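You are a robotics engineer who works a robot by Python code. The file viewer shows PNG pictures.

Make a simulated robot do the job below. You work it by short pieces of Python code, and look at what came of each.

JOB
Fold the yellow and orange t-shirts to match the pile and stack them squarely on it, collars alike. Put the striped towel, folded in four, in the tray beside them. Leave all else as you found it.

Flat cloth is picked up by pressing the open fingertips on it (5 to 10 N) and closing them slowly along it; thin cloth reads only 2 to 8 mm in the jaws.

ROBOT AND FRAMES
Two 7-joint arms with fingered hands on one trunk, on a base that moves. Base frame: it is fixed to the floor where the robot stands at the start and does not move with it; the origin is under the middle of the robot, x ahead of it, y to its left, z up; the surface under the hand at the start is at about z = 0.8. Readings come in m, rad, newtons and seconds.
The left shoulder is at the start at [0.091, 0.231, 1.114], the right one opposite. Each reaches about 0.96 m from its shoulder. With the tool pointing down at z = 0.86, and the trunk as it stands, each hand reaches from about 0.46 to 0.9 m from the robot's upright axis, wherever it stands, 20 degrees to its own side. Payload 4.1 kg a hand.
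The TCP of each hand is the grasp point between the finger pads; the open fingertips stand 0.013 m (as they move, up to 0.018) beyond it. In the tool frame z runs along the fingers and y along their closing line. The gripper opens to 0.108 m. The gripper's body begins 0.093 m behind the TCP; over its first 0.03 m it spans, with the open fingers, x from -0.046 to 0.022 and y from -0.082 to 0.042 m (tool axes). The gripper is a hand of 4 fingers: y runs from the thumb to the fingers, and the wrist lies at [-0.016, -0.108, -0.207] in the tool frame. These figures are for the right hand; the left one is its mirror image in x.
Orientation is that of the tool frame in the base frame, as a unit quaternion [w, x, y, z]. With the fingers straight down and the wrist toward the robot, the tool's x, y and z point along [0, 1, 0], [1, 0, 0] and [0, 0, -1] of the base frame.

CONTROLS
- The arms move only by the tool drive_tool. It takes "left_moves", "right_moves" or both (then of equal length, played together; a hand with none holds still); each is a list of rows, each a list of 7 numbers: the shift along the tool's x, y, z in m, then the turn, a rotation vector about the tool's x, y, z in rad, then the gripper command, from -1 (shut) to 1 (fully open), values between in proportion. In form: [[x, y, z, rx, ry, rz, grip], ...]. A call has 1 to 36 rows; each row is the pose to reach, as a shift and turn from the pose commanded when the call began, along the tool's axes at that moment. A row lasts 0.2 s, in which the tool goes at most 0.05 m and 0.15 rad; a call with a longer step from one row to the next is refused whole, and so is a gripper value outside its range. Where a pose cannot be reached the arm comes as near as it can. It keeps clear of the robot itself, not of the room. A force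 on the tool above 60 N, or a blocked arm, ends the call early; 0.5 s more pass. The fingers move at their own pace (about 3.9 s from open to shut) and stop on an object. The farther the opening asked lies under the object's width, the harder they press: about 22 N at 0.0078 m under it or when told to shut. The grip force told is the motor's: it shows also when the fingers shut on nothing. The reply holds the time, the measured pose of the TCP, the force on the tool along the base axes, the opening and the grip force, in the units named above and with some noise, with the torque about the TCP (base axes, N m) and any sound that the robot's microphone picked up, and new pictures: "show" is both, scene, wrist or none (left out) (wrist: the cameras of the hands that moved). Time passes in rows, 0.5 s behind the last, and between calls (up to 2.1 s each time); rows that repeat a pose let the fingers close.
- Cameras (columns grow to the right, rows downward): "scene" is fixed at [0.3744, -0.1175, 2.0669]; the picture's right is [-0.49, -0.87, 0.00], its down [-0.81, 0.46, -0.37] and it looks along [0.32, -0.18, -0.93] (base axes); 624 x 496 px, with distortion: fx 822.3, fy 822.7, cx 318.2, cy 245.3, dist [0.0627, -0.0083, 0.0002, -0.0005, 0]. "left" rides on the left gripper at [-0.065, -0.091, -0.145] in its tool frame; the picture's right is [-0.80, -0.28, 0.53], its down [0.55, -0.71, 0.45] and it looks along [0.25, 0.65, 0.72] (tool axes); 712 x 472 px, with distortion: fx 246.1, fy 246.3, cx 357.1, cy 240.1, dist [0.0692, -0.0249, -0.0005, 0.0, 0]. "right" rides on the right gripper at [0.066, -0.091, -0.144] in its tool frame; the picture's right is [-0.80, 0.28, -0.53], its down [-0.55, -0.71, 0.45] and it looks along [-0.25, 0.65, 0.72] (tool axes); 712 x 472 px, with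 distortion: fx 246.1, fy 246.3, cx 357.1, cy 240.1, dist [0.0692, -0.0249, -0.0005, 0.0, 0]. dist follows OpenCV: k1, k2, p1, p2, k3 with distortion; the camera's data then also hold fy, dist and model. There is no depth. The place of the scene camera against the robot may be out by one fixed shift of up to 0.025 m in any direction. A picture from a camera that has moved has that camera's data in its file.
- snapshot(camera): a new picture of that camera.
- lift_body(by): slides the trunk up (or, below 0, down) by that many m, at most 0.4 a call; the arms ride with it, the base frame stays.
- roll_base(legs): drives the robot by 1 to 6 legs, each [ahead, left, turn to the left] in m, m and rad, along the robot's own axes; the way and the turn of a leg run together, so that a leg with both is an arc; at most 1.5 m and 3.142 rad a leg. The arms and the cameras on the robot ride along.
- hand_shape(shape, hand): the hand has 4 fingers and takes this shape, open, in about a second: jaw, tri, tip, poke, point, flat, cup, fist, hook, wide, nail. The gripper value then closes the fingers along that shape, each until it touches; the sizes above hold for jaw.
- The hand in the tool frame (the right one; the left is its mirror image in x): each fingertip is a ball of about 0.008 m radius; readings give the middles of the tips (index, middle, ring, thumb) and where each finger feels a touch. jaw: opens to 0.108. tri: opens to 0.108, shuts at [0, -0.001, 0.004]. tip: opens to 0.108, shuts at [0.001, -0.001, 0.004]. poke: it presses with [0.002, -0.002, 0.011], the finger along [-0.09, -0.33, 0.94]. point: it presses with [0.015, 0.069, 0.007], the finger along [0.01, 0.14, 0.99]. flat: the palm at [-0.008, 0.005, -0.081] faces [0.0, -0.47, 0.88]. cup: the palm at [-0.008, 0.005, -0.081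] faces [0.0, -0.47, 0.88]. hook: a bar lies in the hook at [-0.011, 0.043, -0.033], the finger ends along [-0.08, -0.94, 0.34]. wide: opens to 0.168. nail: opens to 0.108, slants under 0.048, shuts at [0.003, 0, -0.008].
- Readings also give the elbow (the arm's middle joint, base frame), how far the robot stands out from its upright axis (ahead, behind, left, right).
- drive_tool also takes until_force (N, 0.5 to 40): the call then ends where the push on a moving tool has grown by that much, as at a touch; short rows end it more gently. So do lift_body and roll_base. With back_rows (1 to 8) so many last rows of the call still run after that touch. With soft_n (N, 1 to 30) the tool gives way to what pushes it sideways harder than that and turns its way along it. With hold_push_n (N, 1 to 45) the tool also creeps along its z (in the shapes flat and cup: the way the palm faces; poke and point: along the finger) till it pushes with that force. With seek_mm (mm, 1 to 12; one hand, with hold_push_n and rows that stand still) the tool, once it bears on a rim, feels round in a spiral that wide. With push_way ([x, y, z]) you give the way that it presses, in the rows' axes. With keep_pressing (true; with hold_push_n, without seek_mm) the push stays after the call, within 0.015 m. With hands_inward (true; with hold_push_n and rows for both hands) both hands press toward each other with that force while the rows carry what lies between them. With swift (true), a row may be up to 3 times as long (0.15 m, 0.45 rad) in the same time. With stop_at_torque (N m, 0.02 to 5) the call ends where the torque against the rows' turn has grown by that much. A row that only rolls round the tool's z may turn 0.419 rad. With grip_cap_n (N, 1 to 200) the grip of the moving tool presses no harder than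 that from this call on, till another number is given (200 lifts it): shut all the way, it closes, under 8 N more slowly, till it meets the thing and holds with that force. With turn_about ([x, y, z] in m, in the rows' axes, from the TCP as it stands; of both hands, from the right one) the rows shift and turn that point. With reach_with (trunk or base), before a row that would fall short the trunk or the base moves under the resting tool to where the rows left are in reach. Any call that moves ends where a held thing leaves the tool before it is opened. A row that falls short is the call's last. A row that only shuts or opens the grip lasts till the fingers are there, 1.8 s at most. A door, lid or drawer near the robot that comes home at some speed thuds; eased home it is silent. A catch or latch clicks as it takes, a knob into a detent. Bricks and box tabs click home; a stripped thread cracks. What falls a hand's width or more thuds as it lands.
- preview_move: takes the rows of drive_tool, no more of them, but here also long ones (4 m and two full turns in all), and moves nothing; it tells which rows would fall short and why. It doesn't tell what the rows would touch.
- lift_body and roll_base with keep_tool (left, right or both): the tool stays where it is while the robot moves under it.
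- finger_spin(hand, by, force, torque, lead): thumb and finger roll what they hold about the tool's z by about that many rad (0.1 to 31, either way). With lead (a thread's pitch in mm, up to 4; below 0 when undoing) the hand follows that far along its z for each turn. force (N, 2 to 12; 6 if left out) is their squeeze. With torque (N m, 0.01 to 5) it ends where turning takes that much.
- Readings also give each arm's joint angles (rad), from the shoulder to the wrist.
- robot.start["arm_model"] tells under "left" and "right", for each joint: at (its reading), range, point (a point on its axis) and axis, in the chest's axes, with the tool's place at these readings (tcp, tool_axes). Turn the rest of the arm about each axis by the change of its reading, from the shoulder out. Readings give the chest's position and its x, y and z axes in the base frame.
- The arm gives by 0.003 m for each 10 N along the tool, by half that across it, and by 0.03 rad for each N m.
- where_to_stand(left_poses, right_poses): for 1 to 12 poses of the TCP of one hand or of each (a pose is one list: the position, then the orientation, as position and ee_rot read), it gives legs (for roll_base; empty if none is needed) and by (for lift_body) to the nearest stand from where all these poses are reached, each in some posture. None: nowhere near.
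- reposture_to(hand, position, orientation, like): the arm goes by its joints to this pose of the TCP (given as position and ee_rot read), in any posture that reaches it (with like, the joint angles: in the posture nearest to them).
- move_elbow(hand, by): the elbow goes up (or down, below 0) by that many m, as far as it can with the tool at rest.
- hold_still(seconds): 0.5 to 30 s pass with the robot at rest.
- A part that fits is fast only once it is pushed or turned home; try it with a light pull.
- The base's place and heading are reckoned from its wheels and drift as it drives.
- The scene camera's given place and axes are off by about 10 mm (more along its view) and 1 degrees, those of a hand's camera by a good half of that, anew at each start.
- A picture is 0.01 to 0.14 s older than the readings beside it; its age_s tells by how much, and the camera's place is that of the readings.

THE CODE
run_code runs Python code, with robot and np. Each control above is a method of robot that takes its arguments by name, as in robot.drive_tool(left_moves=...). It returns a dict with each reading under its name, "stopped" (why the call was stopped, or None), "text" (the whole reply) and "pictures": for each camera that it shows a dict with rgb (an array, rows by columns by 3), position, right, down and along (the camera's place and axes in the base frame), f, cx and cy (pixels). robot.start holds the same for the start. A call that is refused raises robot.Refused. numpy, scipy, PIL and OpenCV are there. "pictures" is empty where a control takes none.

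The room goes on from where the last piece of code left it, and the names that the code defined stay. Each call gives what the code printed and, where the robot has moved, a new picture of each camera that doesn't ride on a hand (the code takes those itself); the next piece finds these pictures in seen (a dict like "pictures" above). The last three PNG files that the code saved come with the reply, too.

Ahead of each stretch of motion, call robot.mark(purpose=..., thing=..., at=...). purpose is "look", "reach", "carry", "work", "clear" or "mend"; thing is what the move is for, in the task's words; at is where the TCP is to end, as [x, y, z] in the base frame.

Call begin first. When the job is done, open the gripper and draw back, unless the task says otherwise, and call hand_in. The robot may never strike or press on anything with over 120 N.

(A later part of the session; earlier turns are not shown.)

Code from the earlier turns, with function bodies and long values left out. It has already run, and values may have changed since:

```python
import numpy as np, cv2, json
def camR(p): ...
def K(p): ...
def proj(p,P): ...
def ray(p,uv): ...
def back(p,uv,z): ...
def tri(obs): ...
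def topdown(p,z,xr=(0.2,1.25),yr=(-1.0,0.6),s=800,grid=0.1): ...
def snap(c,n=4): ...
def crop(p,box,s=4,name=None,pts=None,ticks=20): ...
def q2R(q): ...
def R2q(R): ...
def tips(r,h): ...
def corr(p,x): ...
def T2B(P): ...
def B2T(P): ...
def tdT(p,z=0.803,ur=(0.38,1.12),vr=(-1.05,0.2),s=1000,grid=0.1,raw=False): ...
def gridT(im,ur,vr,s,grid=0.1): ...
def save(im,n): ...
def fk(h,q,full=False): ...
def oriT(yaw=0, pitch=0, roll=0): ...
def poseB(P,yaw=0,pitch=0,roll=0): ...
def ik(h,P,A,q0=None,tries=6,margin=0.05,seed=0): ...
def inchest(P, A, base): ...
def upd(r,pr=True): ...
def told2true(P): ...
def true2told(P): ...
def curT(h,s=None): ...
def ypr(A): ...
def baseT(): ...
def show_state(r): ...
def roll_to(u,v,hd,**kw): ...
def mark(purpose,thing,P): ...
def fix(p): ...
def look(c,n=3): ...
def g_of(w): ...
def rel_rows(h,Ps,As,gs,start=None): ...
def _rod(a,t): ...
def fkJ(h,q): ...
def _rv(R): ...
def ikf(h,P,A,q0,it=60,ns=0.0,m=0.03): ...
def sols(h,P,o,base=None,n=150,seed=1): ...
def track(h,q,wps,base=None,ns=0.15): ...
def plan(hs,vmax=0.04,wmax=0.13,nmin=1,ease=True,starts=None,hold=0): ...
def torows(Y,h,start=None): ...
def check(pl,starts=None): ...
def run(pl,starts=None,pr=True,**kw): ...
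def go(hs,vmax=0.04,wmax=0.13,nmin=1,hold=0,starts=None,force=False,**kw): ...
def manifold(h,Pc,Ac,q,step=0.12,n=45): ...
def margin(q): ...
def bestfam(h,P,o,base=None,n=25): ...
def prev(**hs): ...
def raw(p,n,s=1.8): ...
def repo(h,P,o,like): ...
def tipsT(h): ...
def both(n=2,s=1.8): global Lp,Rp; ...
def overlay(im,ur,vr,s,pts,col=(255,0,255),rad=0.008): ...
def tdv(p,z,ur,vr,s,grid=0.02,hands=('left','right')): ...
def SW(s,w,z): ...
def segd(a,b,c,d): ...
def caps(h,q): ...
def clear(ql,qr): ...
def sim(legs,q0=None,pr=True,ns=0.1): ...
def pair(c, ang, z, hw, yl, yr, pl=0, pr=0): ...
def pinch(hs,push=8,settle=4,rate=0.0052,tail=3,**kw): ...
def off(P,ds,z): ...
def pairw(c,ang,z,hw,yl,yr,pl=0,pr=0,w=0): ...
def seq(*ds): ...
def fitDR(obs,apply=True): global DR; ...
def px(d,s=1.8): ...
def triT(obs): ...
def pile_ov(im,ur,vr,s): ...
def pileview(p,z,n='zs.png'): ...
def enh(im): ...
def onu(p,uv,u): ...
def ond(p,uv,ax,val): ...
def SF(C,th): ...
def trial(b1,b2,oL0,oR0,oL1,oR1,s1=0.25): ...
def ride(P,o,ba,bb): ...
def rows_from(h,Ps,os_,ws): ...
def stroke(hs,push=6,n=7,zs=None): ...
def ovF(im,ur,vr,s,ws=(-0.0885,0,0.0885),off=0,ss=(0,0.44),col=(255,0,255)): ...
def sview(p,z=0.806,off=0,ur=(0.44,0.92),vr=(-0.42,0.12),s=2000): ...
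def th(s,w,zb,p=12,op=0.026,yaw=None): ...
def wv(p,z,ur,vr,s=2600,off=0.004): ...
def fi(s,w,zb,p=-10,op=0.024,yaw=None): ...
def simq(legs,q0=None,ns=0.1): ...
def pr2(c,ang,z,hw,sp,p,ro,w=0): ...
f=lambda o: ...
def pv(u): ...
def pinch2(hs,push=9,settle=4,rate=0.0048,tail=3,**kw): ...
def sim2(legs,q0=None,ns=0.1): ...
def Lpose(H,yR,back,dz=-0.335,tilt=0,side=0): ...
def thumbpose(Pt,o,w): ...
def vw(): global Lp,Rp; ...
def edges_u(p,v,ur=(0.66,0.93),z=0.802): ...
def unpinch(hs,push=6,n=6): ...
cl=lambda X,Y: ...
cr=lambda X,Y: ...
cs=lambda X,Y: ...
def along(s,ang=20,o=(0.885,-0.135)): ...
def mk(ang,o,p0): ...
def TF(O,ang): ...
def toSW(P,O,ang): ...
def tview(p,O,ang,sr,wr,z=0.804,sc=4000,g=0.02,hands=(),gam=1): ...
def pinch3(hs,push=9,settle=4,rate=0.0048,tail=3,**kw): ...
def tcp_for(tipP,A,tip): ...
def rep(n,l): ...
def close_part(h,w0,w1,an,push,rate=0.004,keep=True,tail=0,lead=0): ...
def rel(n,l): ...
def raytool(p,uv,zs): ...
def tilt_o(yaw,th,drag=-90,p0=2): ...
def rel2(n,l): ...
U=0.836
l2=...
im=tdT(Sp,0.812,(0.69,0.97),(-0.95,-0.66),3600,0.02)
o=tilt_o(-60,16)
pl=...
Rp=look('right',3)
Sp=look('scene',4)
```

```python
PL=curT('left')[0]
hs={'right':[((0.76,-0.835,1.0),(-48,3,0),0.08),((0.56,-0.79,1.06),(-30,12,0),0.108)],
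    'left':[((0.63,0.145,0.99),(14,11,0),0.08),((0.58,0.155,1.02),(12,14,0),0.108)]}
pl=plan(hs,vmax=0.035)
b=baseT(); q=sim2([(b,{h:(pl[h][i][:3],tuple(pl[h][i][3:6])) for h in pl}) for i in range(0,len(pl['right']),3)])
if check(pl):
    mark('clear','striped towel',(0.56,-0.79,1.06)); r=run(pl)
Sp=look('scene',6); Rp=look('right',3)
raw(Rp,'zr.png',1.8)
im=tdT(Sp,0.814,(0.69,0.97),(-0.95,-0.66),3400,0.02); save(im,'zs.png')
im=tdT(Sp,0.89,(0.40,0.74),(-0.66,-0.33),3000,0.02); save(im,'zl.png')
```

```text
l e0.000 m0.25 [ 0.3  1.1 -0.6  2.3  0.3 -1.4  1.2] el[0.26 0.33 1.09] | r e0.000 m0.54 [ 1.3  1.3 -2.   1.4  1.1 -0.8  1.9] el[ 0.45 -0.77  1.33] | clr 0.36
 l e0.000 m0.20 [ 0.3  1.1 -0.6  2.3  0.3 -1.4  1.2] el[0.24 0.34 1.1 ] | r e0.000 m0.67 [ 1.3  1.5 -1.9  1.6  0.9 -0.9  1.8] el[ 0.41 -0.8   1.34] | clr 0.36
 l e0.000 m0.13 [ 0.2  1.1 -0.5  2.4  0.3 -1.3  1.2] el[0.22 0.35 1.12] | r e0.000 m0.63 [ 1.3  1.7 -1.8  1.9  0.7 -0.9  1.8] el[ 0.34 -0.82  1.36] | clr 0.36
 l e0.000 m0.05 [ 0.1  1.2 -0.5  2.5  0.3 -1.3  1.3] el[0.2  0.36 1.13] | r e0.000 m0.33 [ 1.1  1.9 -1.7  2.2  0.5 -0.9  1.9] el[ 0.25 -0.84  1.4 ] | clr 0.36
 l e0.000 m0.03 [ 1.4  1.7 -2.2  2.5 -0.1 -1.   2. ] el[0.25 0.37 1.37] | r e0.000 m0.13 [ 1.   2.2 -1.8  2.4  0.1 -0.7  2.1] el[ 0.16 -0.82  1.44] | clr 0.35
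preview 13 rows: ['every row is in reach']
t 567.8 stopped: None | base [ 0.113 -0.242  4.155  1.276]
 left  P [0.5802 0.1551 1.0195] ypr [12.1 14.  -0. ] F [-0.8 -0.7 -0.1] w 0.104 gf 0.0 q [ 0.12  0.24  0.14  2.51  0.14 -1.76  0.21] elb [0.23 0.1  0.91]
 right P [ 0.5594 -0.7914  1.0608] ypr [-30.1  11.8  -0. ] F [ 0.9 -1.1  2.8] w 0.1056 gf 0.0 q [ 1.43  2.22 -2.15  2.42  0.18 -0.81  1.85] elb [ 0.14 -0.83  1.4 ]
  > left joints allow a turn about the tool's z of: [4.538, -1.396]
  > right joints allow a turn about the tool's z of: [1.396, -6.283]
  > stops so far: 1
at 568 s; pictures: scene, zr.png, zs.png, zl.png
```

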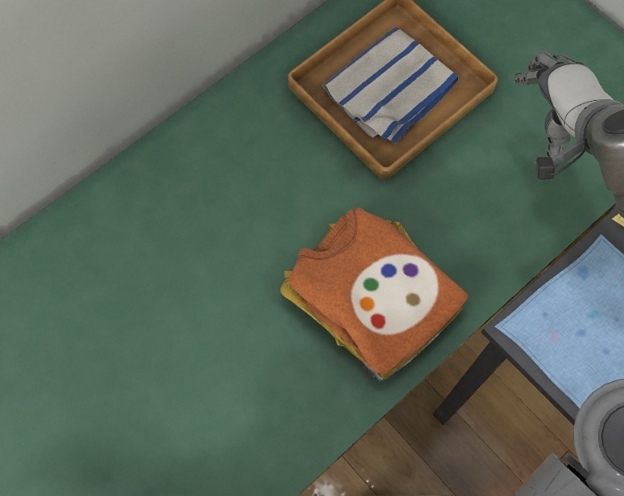

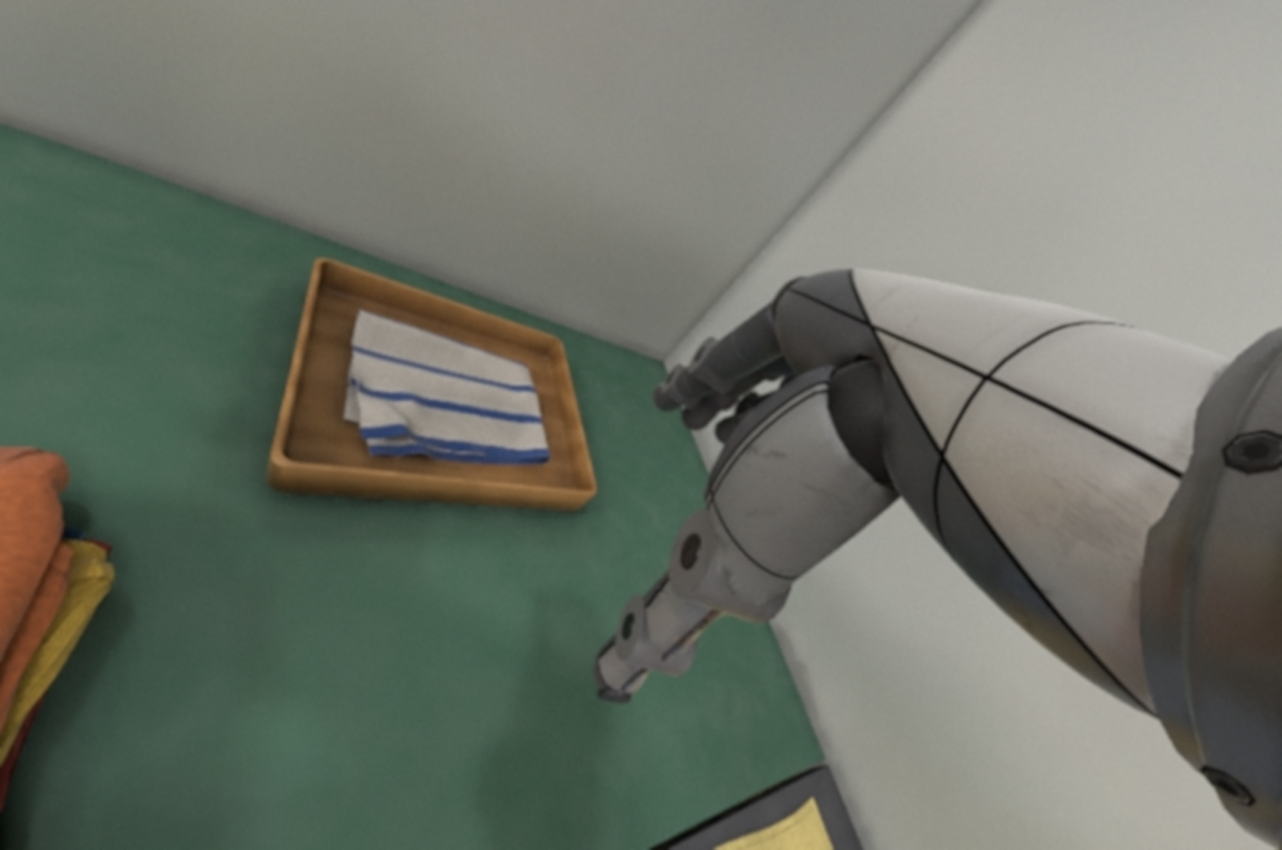

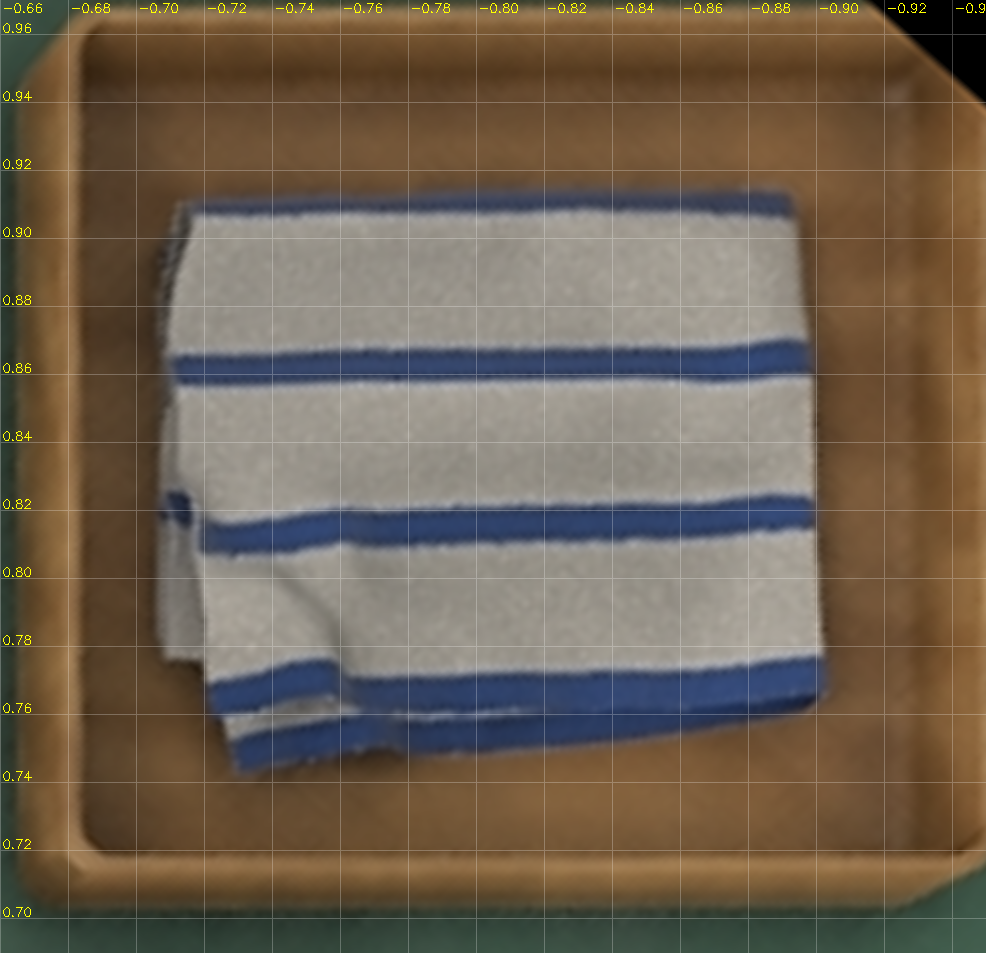

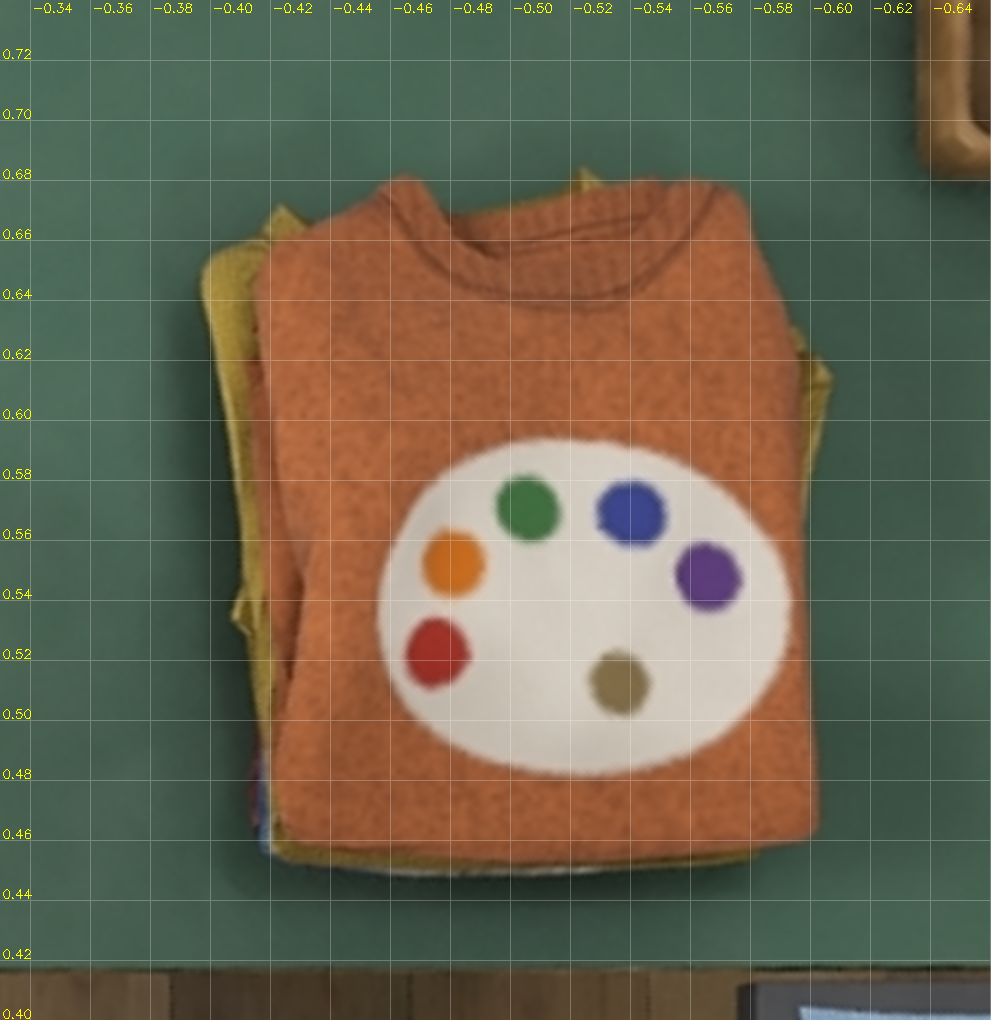

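```python
S0=robot.start['pictures']['scene']['rgb'] if 'pictures' in robot.start and 'scene' in robot.start['pictures'] else None
print(S0 is not None, list(robot.start.keys())[:40])
if S0 is not None:
    a=cv2.resize(S0,None,fx=1.4,fy=1.4,interpolation=cv2.INTER_CUBIC); b_=cv2.resize(np.clip(Sp['rgb'],0,255).astype(np.uint8),None,fx=1.4,fy=1.4,interpolation=cv2.INTER_CUBIC)
    save(np.hstack([a,b_]),'zs.png')
    save(cv2.resize(cv2.addWeighted(S0,0.5,np.clip(Sp['rgb'],0,255).astype(np.uint8),0.5,0),None,fx=2,fy=2,interpolation=cv2.INTER_CUBIC),'zl.png')
crop(Rp,(130,120,360,300),5,'zr.png')
```

```text
True ['stopped', 'text', 't', 'left_position', 'left_ee_rot', 'left_ft_force', 'left_wrist_torque', 'left_gripper_width', 'left_finger_force', 'left_shape', 'left_fingertips', 'left_joint angles', 'left_elbow', 'right_position', 'right_ee_rot', 'right_ft_force', 'right_wrist_torque', 'right_gripper_width', 'right_finger_force', 'right_shape', 'right_fingertips', 'right_joint angles', 'right_elbow', 'trunk travel left (down, up)', 'robot x, y, heading', 'stands out', 'chest position', 'chest axes', 'pictures', 'arm_model']
at 568 s; pictures: zs.png, zl.png, zr.png
```

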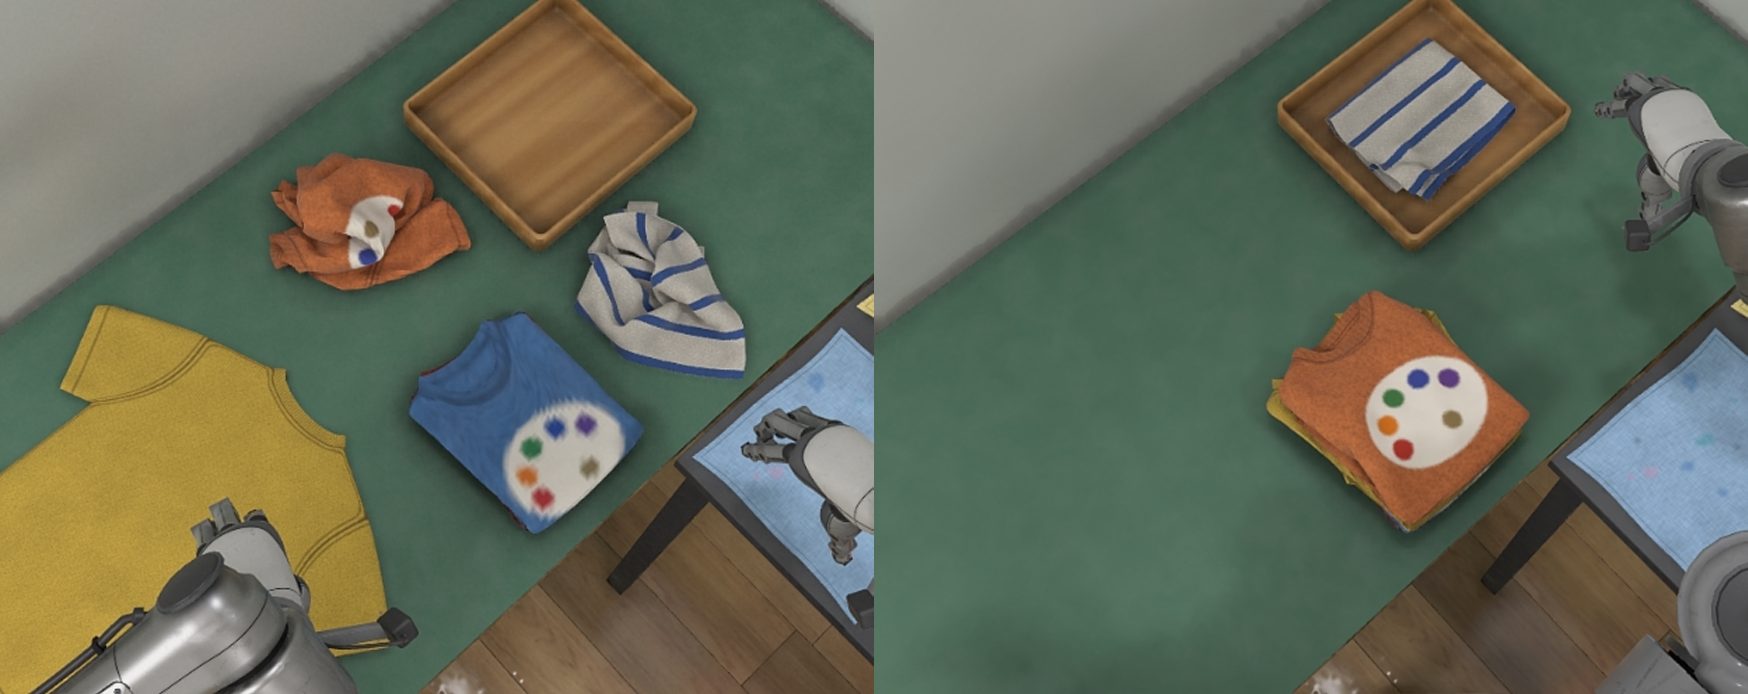

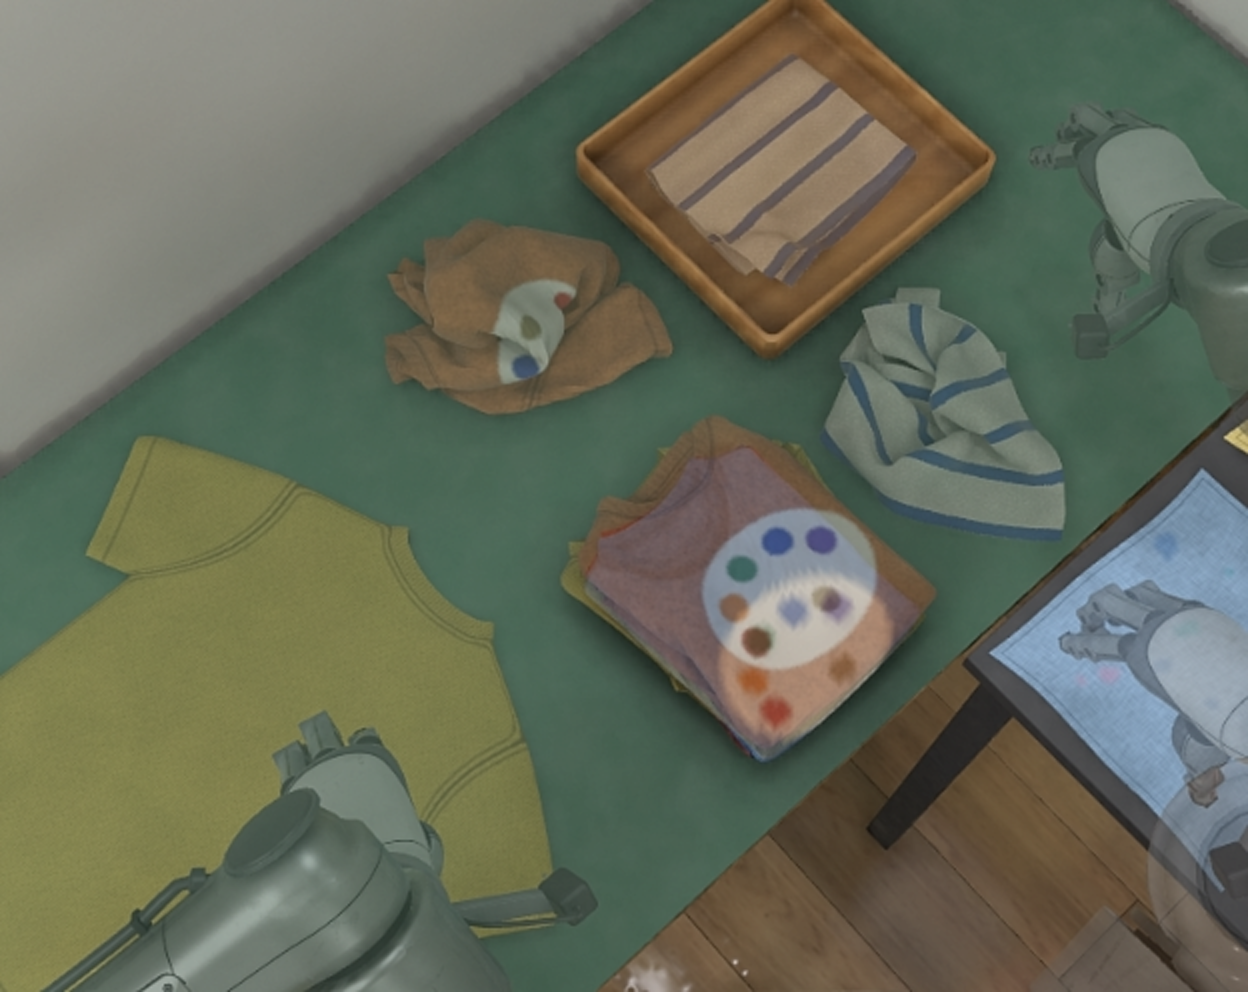

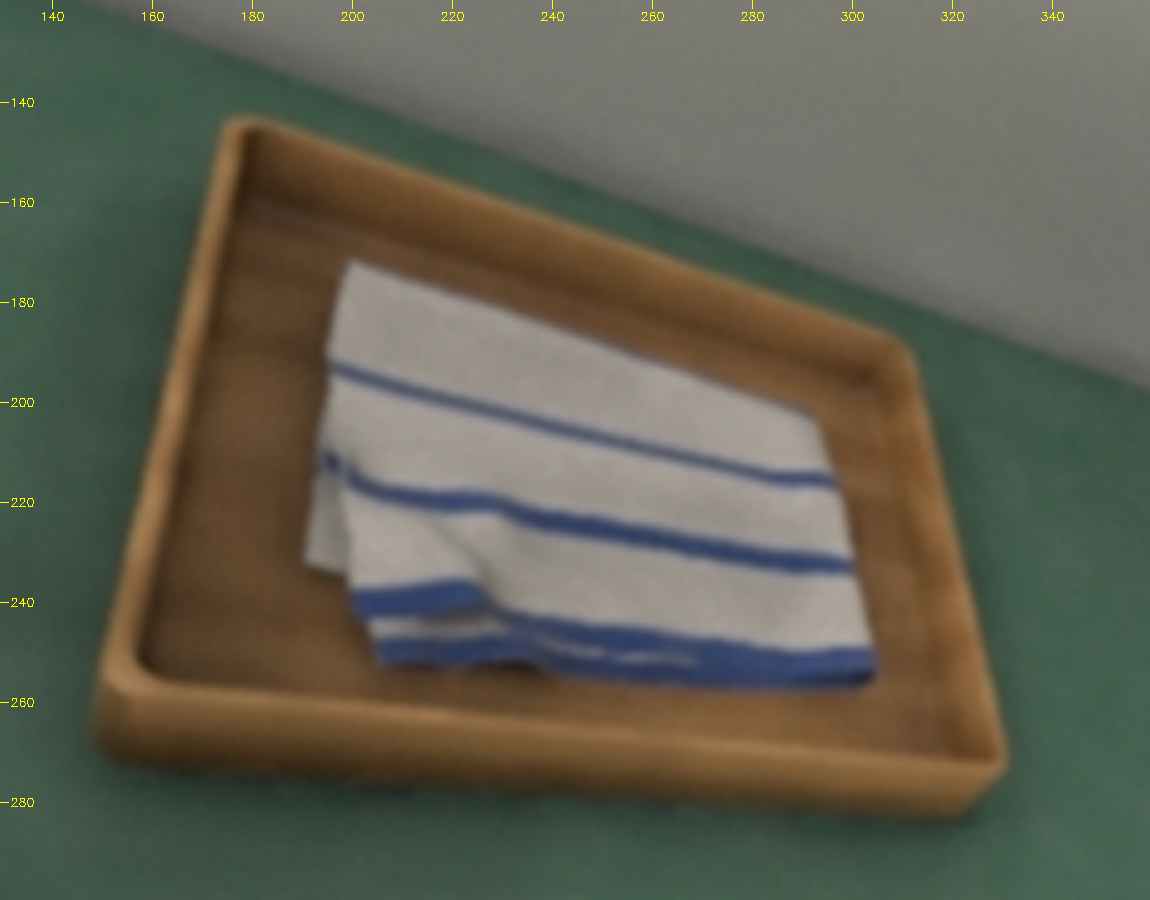

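Request:
hand_in()

```text
Handed in.
```

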